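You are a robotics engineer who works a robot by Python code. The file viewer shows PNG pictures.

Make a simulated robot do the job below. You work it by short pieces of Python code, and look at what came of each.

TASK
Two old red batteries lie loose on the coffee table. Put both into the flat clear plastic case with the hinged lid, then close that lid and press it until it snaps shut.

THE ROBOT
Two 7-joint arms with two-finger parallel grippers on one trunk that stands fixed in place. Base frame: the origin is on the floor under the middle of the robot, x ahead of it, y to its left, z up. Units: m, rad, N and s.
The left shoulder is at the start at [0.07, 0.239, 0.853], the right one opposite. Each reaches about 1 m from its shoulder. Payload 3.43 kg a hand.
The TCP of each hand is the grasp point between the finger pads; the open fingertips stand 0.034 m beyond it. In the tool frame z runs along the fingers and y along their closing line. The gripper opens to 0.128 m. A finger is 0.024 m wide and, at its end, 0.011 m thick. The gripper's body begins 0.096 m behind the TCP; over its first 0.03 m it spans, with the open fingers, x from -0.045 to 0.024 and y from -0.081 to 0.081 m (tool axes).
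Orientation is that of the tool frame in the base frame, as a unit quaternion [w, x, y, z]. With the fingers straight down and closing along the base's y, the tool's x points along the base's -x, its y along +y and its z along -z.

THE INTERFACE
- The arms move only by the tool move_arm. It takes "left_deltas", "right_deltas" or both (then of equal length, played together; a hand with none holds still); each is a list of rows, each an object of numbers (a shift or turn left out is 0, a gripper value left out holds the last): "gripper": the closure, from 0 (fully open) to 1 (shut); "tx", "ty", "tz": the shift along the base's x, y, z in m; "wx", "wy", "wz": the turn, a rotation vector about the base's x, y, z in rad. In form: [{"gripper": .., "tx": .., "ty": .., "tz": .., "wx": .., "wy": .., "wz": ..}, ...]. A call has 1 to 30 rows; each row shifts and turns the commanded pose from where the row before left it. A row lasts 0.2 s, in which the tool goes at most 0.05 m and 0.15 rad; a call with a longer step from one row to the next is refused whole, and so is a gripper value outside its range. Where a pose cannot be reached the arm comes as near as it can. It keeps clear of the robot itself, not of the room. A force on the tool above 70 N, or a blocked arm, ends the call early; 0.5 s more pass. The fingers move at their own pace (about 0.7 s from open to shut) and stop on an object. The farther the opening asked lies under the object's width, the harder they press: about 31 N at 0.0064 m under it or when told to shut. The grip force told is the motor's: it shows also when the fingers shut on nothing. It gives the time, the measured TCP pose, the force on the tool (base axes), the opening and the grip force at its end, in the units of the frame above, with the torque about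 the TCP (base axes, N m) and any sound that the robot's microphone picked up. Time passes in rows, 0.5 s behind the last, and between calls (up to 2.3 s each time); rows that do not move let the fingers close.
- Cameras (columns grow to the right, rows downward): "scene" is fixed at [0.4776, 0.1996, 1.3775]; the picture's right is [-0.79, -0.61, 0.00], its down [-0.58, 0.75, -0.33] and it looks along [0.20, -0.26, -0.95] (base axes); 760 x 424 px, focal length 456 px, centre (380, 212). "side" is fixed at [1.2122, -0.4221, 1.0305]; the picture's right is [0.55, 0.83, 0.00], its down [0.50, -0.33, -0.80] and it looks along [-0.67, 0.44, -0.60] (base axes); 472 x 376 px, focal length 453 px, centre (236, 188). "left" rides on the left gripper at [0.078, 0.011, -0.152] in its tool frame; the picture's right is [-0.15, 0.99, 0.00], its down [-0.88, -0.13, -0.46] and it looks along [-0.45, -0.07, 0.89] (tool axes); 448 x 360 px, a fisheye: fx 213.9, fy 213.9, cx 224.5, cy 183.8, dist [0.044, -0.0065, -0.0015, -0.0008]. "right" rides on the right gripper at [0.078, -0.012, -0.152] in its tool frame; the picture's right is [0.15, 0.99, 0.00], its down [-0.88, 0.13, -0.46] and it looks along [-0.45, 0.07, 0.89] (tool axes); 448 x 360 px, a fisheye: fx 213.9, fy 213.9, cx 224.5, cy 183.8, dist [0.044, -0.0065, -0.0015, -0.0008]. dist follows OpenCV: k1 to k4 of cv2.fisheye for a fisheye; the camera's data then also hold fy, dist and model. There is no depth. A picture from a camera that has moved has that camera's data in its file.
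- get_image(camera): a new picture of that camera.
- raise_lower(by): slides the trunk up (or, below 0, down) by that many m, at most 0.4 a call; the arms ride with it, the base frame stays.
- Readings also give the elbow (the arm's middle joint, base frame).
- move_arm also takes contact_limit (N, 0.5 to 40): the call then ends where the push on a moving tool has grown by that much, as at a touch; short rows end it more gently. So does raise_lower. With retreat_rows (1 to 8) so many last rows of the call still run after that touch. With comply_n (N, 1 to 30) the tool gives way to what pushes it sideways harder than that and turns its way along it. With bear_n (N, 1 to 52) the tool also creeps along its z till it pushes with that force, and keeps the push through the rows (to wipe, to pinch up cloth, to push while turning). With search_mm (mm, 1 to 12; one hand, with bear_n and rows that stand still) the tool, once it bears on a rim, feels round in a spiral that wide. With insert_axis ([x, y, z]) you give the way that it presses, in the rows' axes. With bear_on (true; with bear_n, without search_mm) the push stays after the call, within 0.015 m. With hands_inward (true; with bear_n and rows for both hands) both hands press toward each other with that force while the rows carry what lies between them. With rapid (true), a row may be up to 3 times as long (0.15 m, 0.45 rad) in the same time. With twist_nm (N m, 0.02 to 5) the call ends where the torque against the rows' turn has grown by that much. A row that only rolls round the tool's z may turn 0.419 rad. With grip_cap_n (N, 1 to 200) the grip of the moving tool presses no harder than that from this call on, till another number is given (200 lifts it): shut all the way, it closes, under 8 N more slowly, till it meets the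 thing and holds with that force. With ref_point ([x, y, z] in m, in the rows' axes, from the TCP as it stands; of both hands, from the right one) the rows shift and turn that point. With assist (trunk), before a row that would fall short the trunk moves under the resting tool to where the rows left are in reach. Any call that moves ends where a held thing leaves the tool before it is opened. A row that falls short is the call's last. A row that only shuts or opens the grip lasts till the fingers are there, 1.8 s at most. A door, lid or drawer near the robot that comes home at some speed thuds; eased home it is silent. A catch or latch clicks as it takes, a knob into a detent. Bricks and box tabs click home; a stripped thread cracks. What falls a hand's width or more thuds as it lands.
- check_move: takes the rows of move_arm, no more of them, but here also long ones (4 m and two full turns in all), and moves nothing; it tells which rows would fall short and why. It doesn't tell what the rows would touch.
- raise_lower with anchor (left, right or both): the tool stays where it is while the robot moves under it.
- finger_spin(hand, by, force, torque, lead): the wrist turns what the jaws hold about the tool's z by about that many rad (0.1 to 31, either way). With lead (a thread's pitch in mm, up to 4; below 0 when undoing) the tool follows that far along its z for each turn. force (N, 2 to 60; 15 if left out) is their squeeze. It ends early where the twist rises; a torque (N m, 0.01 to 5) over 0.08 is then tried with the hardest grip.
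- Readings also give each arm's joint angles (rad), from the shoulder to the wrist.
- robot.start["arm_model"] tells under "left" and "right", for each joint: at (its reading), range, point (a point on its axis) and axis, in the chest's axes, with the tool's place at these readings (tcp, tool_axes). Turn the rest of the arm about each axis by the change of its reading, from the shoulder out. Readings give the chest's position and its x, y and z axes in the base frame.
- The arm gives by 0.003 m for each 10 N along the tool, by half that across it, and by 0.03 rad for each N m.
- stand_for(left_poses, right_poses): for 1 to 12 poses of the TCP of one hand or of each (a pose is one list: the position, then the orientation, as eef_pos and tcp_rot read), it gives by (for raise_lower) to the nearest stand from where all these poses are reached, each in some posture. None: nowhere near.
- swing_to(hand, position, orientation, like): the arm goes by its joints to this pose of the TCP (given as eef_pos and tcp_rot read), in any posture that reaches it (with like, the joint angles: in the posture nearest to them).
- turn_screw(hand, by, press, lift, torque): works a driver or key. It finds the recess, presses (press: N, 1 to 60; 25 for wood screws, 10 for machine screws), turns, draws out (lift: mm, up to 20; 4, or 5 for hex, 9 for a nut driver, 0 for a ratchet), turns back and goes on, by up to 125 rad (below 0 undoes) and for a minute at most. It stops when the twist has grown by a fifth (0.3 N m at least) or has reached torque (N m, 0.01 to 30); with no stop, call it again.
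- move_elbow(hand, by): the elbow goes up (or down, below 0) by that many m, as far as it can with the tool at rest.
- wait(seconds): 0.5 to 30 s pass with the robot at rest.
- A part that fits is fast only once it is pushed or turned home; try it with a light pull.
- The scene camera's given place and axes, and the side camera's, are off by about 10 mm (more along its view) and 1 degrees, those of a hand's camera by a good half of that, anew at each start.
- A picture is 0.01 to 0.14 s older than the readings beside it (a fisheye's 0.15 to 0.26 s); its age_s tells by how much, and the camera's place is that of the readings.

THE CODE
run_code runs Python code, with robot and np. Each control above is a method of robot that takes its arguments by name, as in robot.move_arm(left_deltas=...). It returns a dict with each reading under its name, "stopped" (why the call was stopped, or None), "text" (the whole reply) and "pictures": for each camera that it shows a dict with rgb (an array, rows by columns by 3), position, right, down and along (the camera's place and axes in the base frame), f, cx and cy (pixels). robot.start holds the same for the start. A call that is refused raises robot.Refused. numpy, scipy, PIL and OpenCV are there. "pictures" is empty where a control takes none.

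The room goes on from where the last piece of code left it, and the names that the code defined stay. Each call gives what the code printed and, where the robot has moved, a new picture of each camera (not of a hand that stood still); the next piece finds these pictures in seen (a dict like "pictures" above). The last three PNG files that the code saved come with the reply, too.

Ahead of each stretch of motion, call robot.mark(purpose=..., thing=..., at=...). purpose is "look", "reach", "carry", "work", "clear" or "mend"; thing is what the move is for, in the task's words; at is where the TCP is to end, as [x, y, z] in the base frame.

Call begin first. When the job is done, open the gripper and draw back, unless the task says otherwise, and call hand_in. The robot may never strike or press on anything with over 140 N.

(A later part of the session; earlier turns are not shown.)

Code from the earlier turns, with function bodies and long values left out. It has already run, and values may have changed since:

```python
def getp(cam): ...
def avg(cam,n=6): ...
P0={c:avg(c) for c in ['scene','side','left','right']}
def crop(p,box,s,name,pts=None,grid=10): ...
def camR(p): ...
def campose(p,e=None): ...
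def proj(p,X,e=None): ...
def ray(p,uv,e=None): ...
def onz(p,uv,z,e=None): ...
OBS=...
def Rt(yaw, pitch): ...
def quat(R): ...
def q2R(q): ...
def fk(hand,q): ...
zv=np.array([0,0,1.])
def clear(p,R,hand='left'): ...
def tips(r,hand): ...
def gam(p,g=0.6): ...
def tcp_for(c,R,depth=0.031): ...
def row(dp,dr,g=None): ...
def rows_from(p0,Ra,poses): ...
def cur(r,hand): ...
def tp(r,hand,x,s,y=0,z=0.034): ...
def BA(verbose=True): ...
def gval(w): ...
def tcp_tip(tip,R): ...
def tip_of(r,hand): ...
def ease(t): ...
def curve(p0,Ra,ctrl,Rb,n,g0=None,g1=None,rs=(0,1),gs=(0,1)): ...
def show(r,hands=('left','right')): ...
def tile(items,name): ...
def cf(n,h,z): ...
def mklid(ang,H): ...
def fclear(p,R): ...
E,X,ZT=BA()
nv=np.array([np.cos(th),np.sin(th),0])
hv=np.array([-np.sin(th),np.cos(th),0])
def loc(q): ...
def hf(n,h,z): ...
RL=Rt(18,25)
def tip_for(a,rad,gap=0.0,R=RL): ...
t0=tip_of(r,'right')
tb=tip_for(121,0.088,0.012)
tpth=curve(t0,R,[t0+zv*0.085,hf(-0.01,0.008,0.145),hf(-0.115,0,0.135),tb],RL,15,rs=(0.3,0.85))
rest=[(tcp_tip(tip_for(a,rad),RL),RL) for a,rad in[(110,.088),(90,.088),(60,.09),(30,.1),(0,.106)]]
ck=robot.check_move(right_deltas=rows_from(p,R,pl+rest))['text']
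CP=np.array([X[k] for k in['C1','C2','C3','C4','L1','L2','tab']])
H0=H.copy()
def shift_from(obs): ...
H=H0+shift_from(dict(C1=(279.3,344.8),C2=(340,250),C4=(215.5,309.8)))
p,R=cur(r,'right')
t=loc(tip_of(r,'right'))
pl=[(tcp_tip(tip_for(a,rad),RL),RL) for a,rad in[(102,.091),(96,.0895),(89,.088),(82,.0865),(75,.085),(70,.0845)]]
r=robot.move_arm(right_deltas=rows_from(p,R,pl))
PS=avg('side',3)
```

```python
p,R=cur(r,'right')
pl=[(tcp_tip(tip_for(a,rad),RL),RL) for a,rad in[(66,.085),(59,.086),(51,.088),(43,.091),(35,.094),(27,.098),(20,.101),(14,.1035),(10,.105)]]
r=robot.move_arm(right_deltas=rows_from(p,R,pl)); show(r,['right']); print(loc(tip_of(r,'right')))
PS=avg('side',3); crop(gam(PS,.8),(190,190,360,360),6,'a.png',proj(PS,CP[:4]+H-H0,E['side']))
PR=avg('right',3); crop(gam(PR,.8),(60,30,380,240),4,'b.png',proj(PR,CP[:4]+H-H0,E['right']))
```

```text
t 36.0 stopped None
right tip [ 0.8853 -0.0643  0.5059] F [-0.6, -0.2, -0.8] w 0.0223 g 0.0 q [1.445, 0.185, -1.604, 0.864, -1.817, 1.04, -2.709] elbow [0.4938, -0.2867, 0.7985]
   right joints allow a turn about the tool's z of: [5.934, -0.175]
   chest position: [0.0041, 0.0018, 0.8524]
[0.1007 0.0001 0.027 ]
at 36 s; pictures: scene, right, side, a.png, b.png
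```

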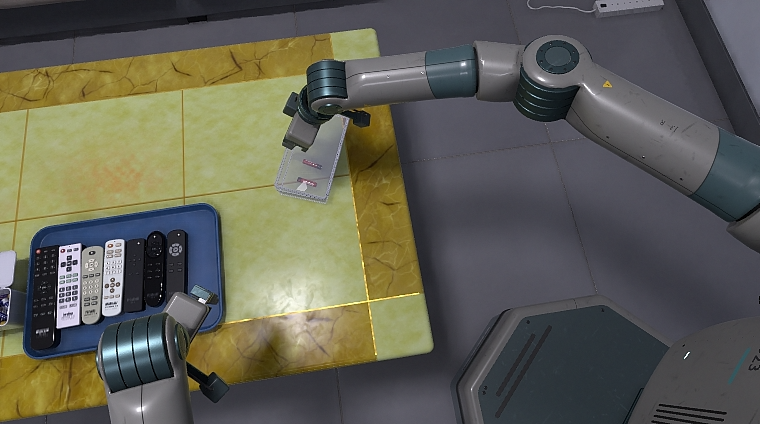

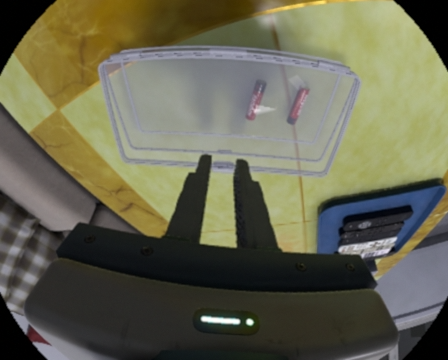

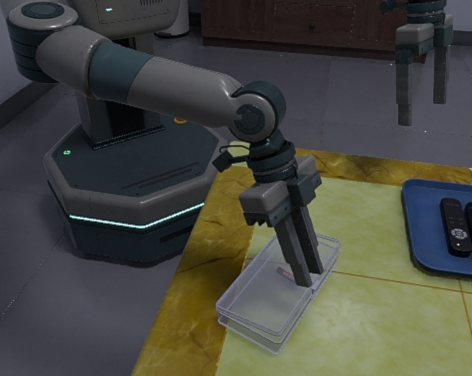

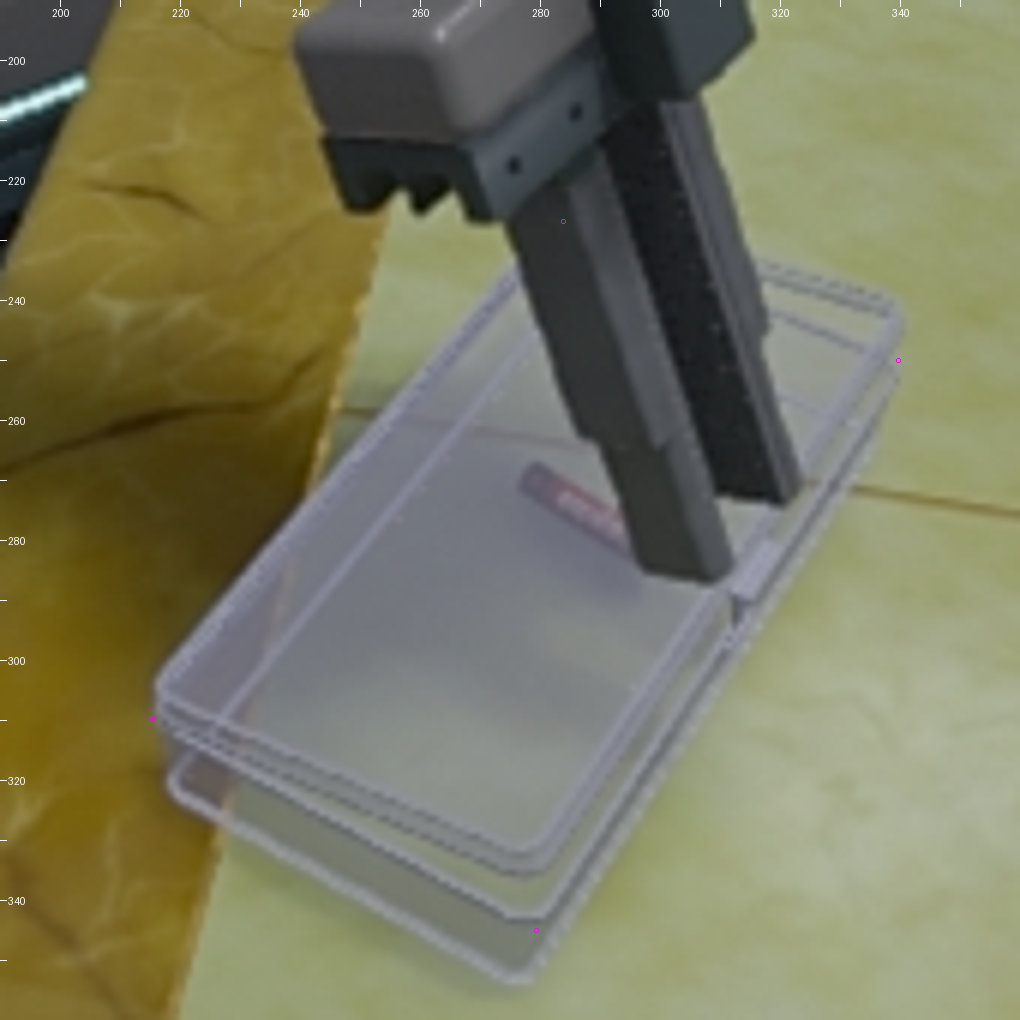

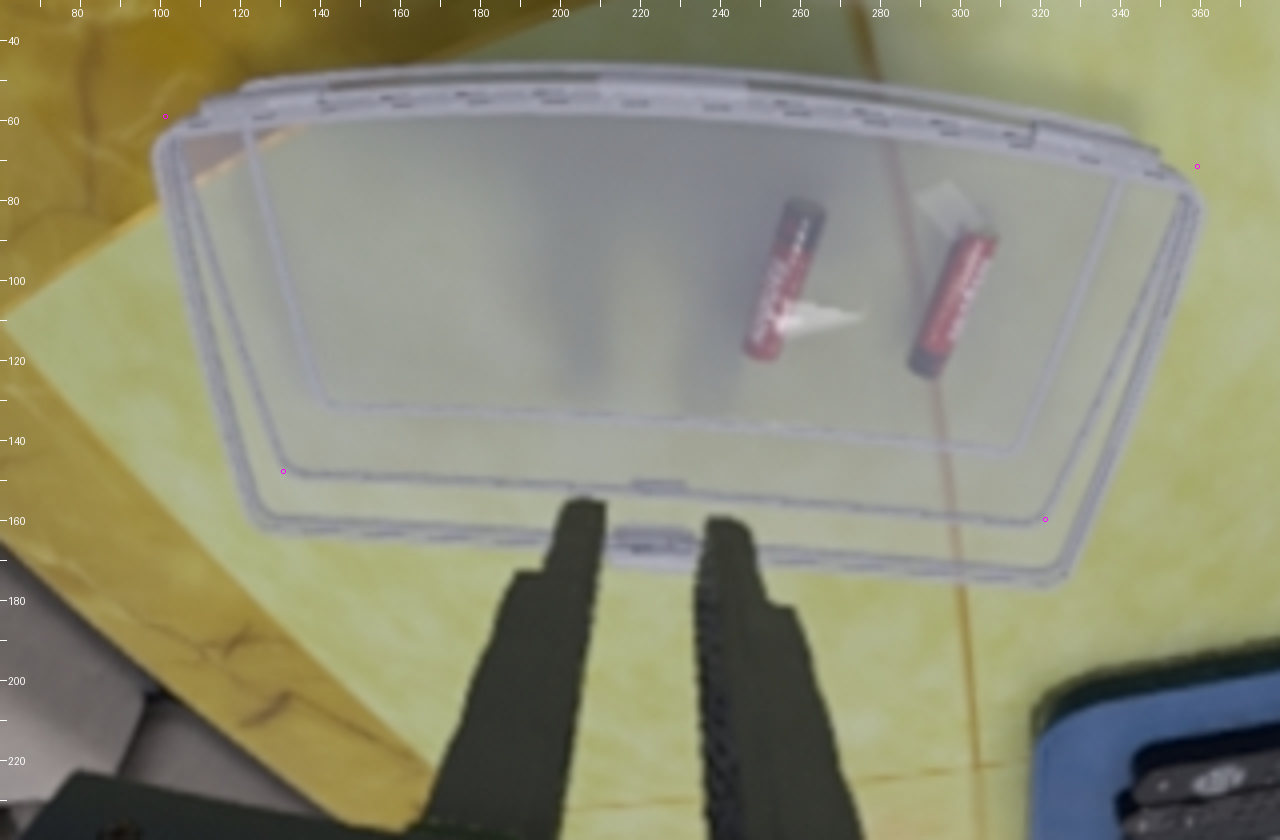

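```python
p,R=cur(r,'right')
zs=[0.023,0.019,0.016,0.014,0.012,0.0105,0.009,0.0075,0.006,0.005,0.004,0.003]
pl=[(tcp_tip(hf(np.interp(z,[0.012,0.027],[0.105,0.101]),0,z),RL),RL) for z in zs]
robot.mark(purpose='work',thing='press the lid until it snaps shut',at=list(map(float,tcp_tip(hf(.105,0,.011),RL))))
r=robot.move_arm(right_deltas=rows_from(p,R,pl),contact_limit=20); show(r,['right']); print(loc(tip_of(r,'right')))
PS=avg('side',3); crop(gam(PS,.8),(190,190,360,360),6,'a.png',proj(PS,CP[:4]+H-H0,E['side']))
PR=avg('right',3); crop(gam(PR,.8),(60,30,380,240),4,'b.png',proj(PR,CP[:4]+H-H0,E['right']))
```

```text
t 38.5 stopped None
right tip [ 0.8902 -0.0624  0.4921] F [-4.4, -1.0, 16.6] w 0.0223 g 0.1 q [1.422, 0.154, -1.597, 0.792, -1.805, 1.016, -2.752] elbow [0.4928, -0.2708, 0.7881]
   right joints allow a turn about the tool's z of: [5.934, -0.175]
   chest position: [0.0021, 0.0006, 0.8535]
   heard: click
[ 0.106  -0.0003  0.0132]
at 39 s; pictures: scene, right, side, a.png, b.png
```

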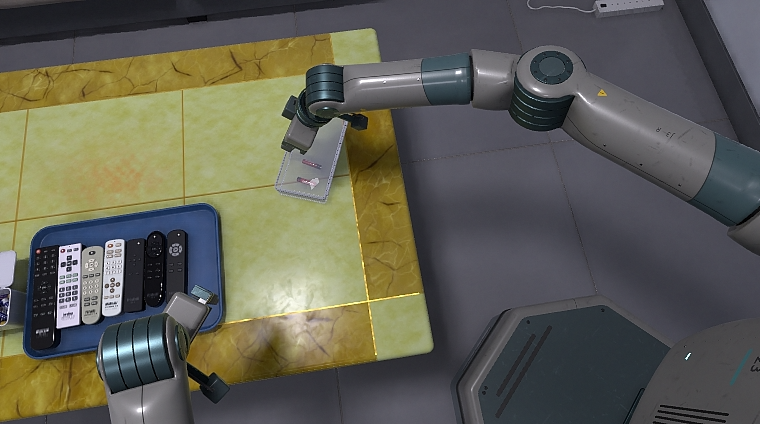

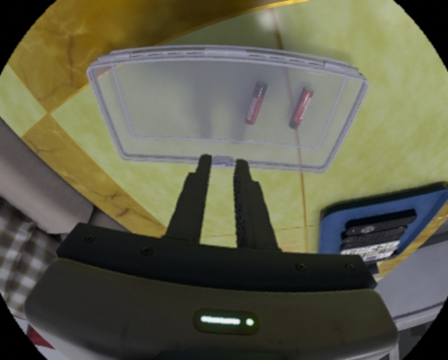

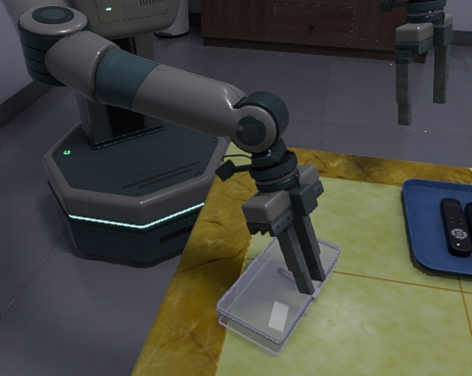

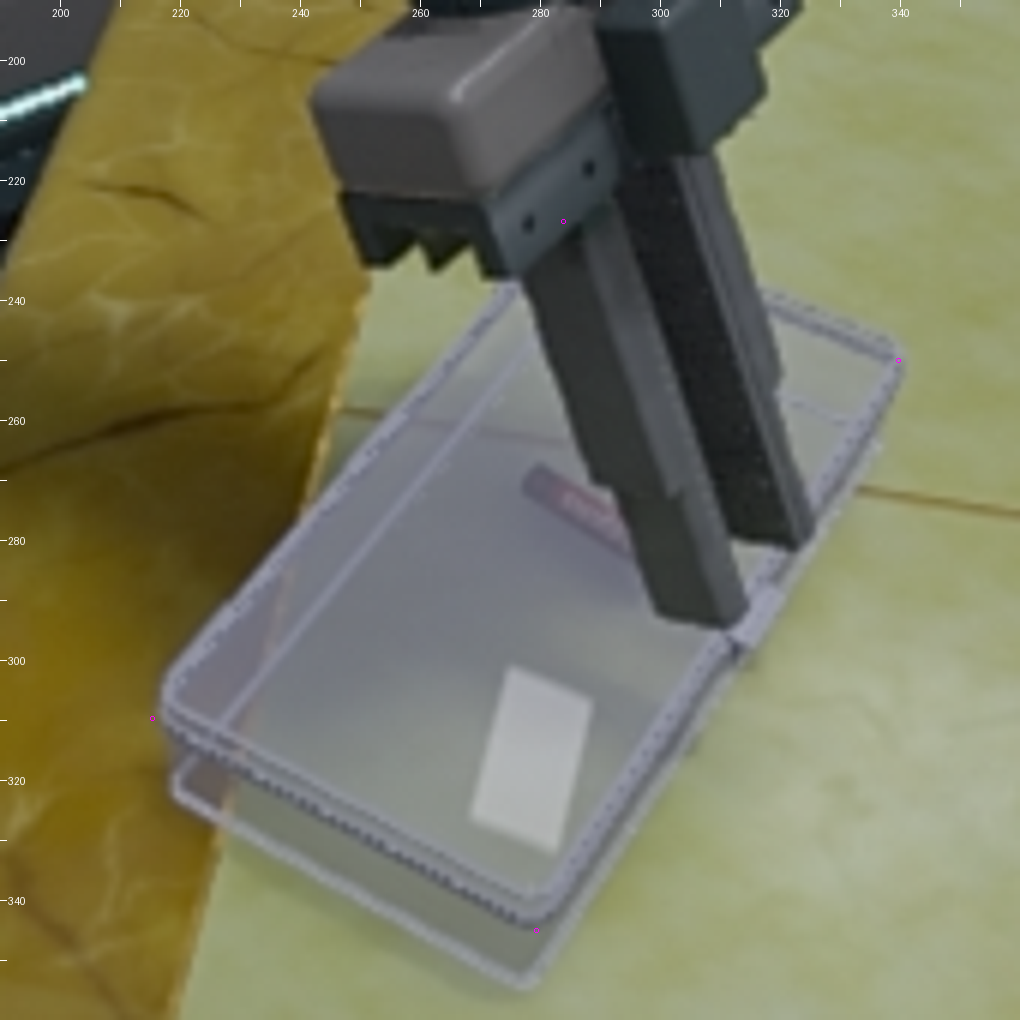

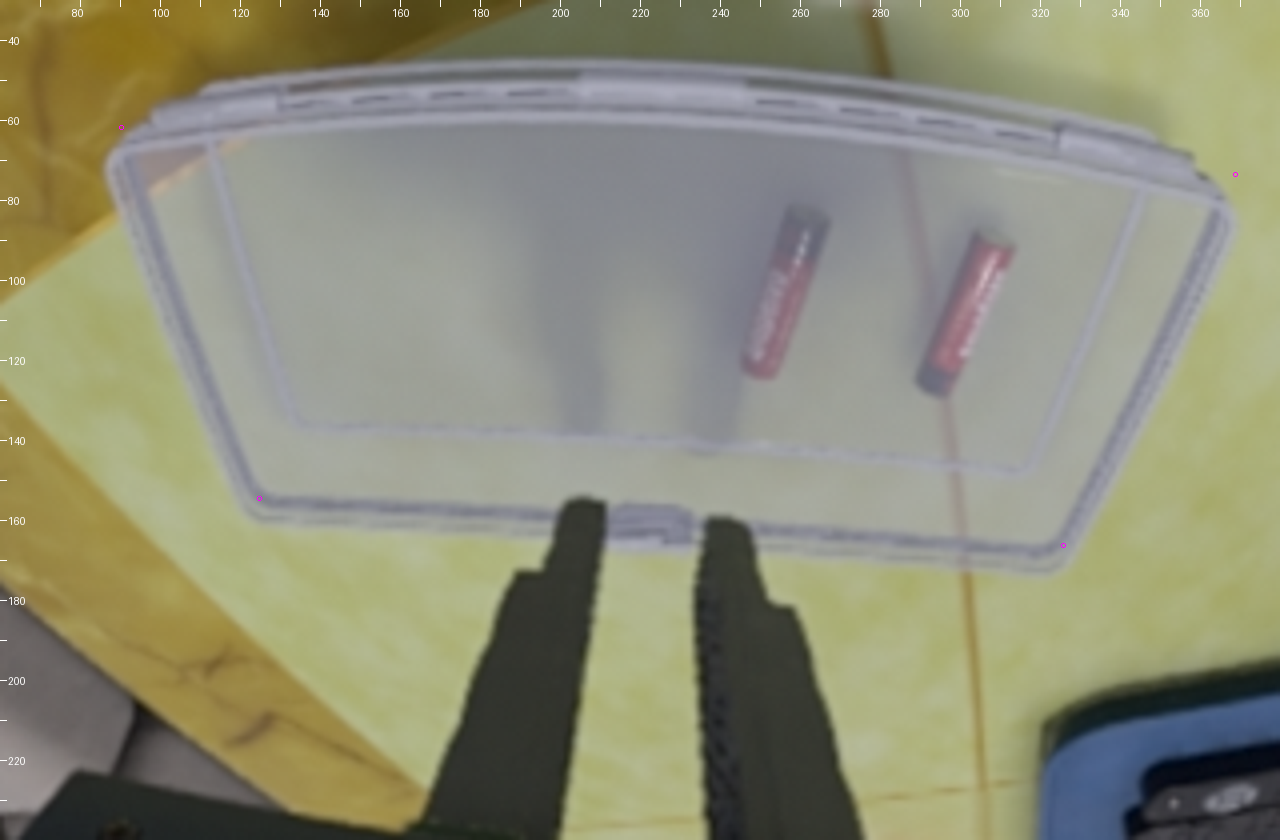

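```python
PSp=PS
p,R=cur(r,'right'); end=np.array([0.74,-0.19,0.67])
pl=curve(p,R,[p+zv*0.08,end],Rt(10,20),10,gval(0.022),0.0,rs=(0.25,1),gs=(0.3,0.9))
robot.mark(purpose='clear',thing='closed clear case',at=list(map(float,end)))
r=robot.move_arm(right_deltas=rows_from(p,R,pl)); show(r)
PS=avg('side',4); PC=avg('scene',4)
tile([(gam(PSp,.8),(205,215,350,360),5,None),(gam(PS,.8),(205,215,350,360),5,None)],'a.png')
tile([(P0['scene'],(0,60,400,380),2,None),(PC,(0,60,400,380),2,None)],'b.png')
```

```text
t 41.0 stopped None
left tip [0.7393 0.3419 0.6069] F [0.6, 0.3, -0.5] w 0.128 g 0.0 q [1.443, 0.784, -1.302, 1.503, 1.278, -1.576, 0.86] elbow [0.3968, 0.5217, 0.8197]
right tip [ 0.7524 -0.1871  0.6279] F [-0.8, 0.1, -0.6] w 0.1281 g 0.0 q [1.653, 0.621, -1.613, 1.581, -1.756, 1.323, -2.334] elbow [0.4389, -0.4635, 0.8808]
   right joints allow a turn about the tool's z of: [5.411, -0.698]
   chest position: [0.004, 0.0005, 0.8523]
at 41 s; pictures: scene, right, side, a.png, b.png
```

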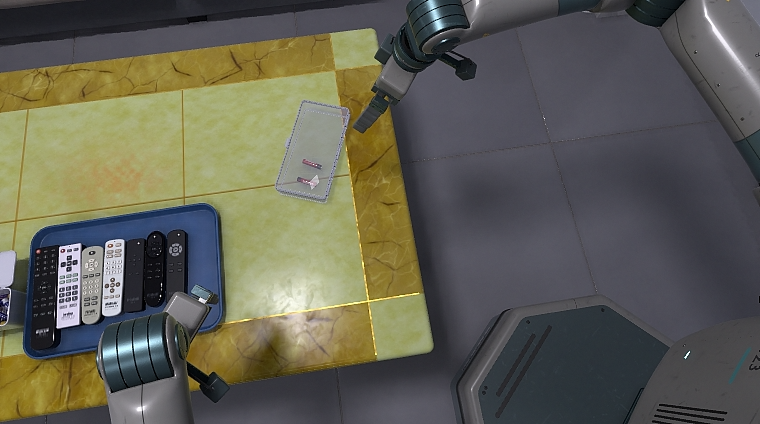

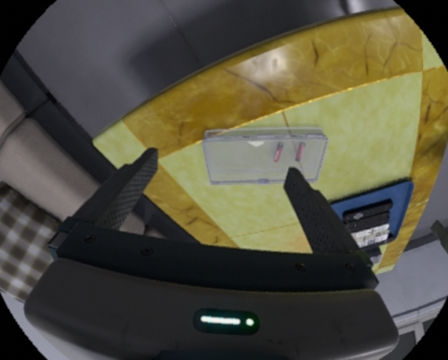

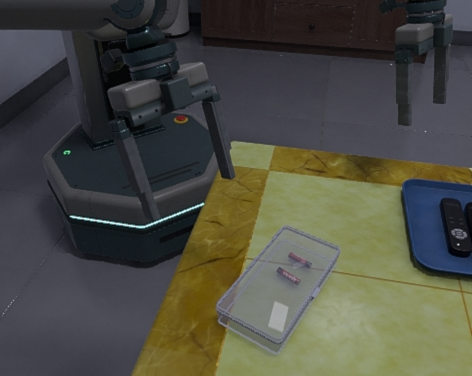

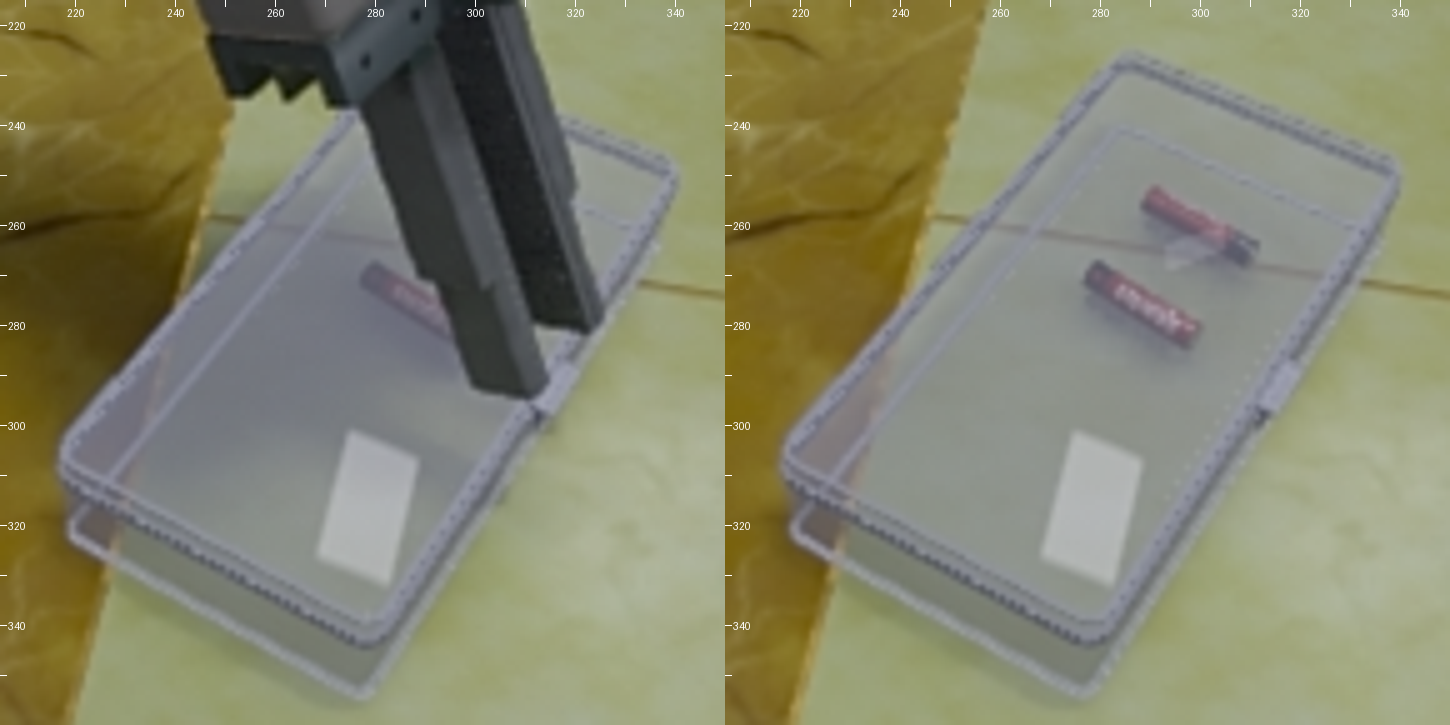

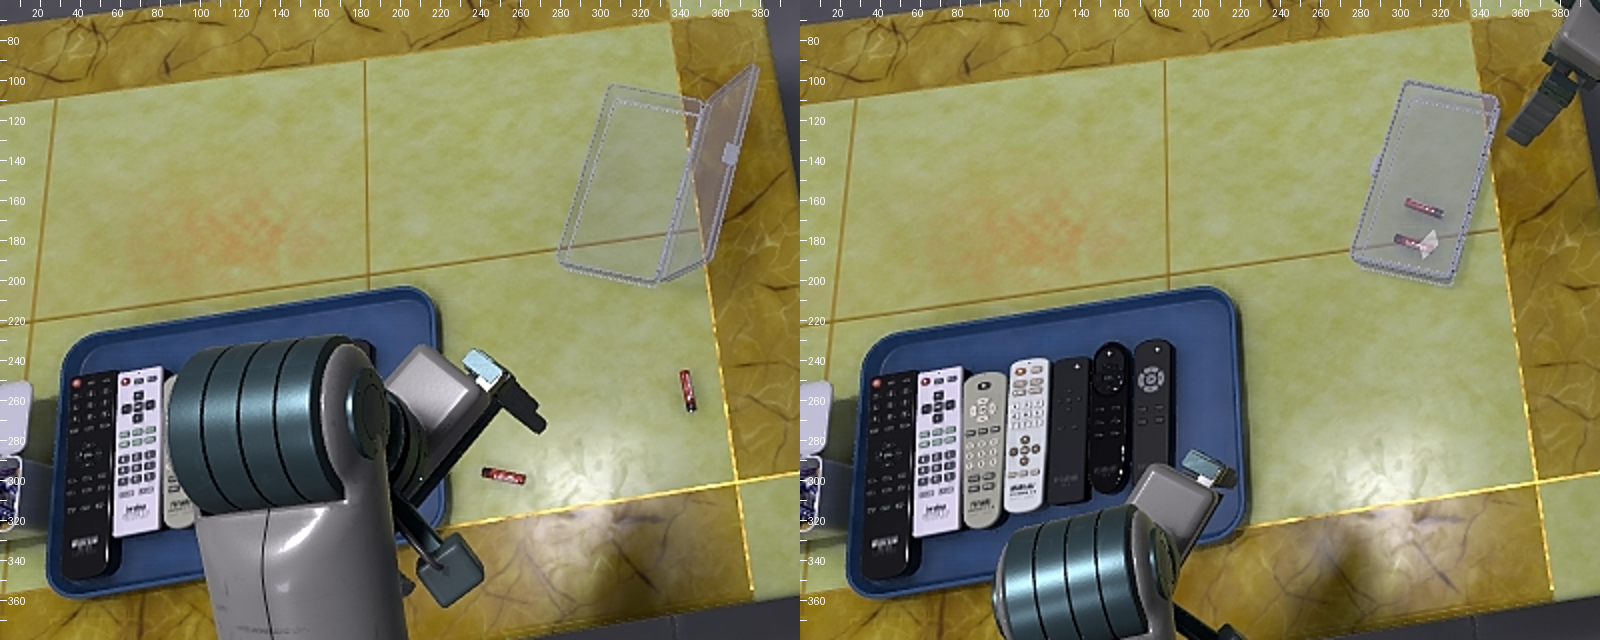

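Request:
hand_in()

```text
Handed in.
```

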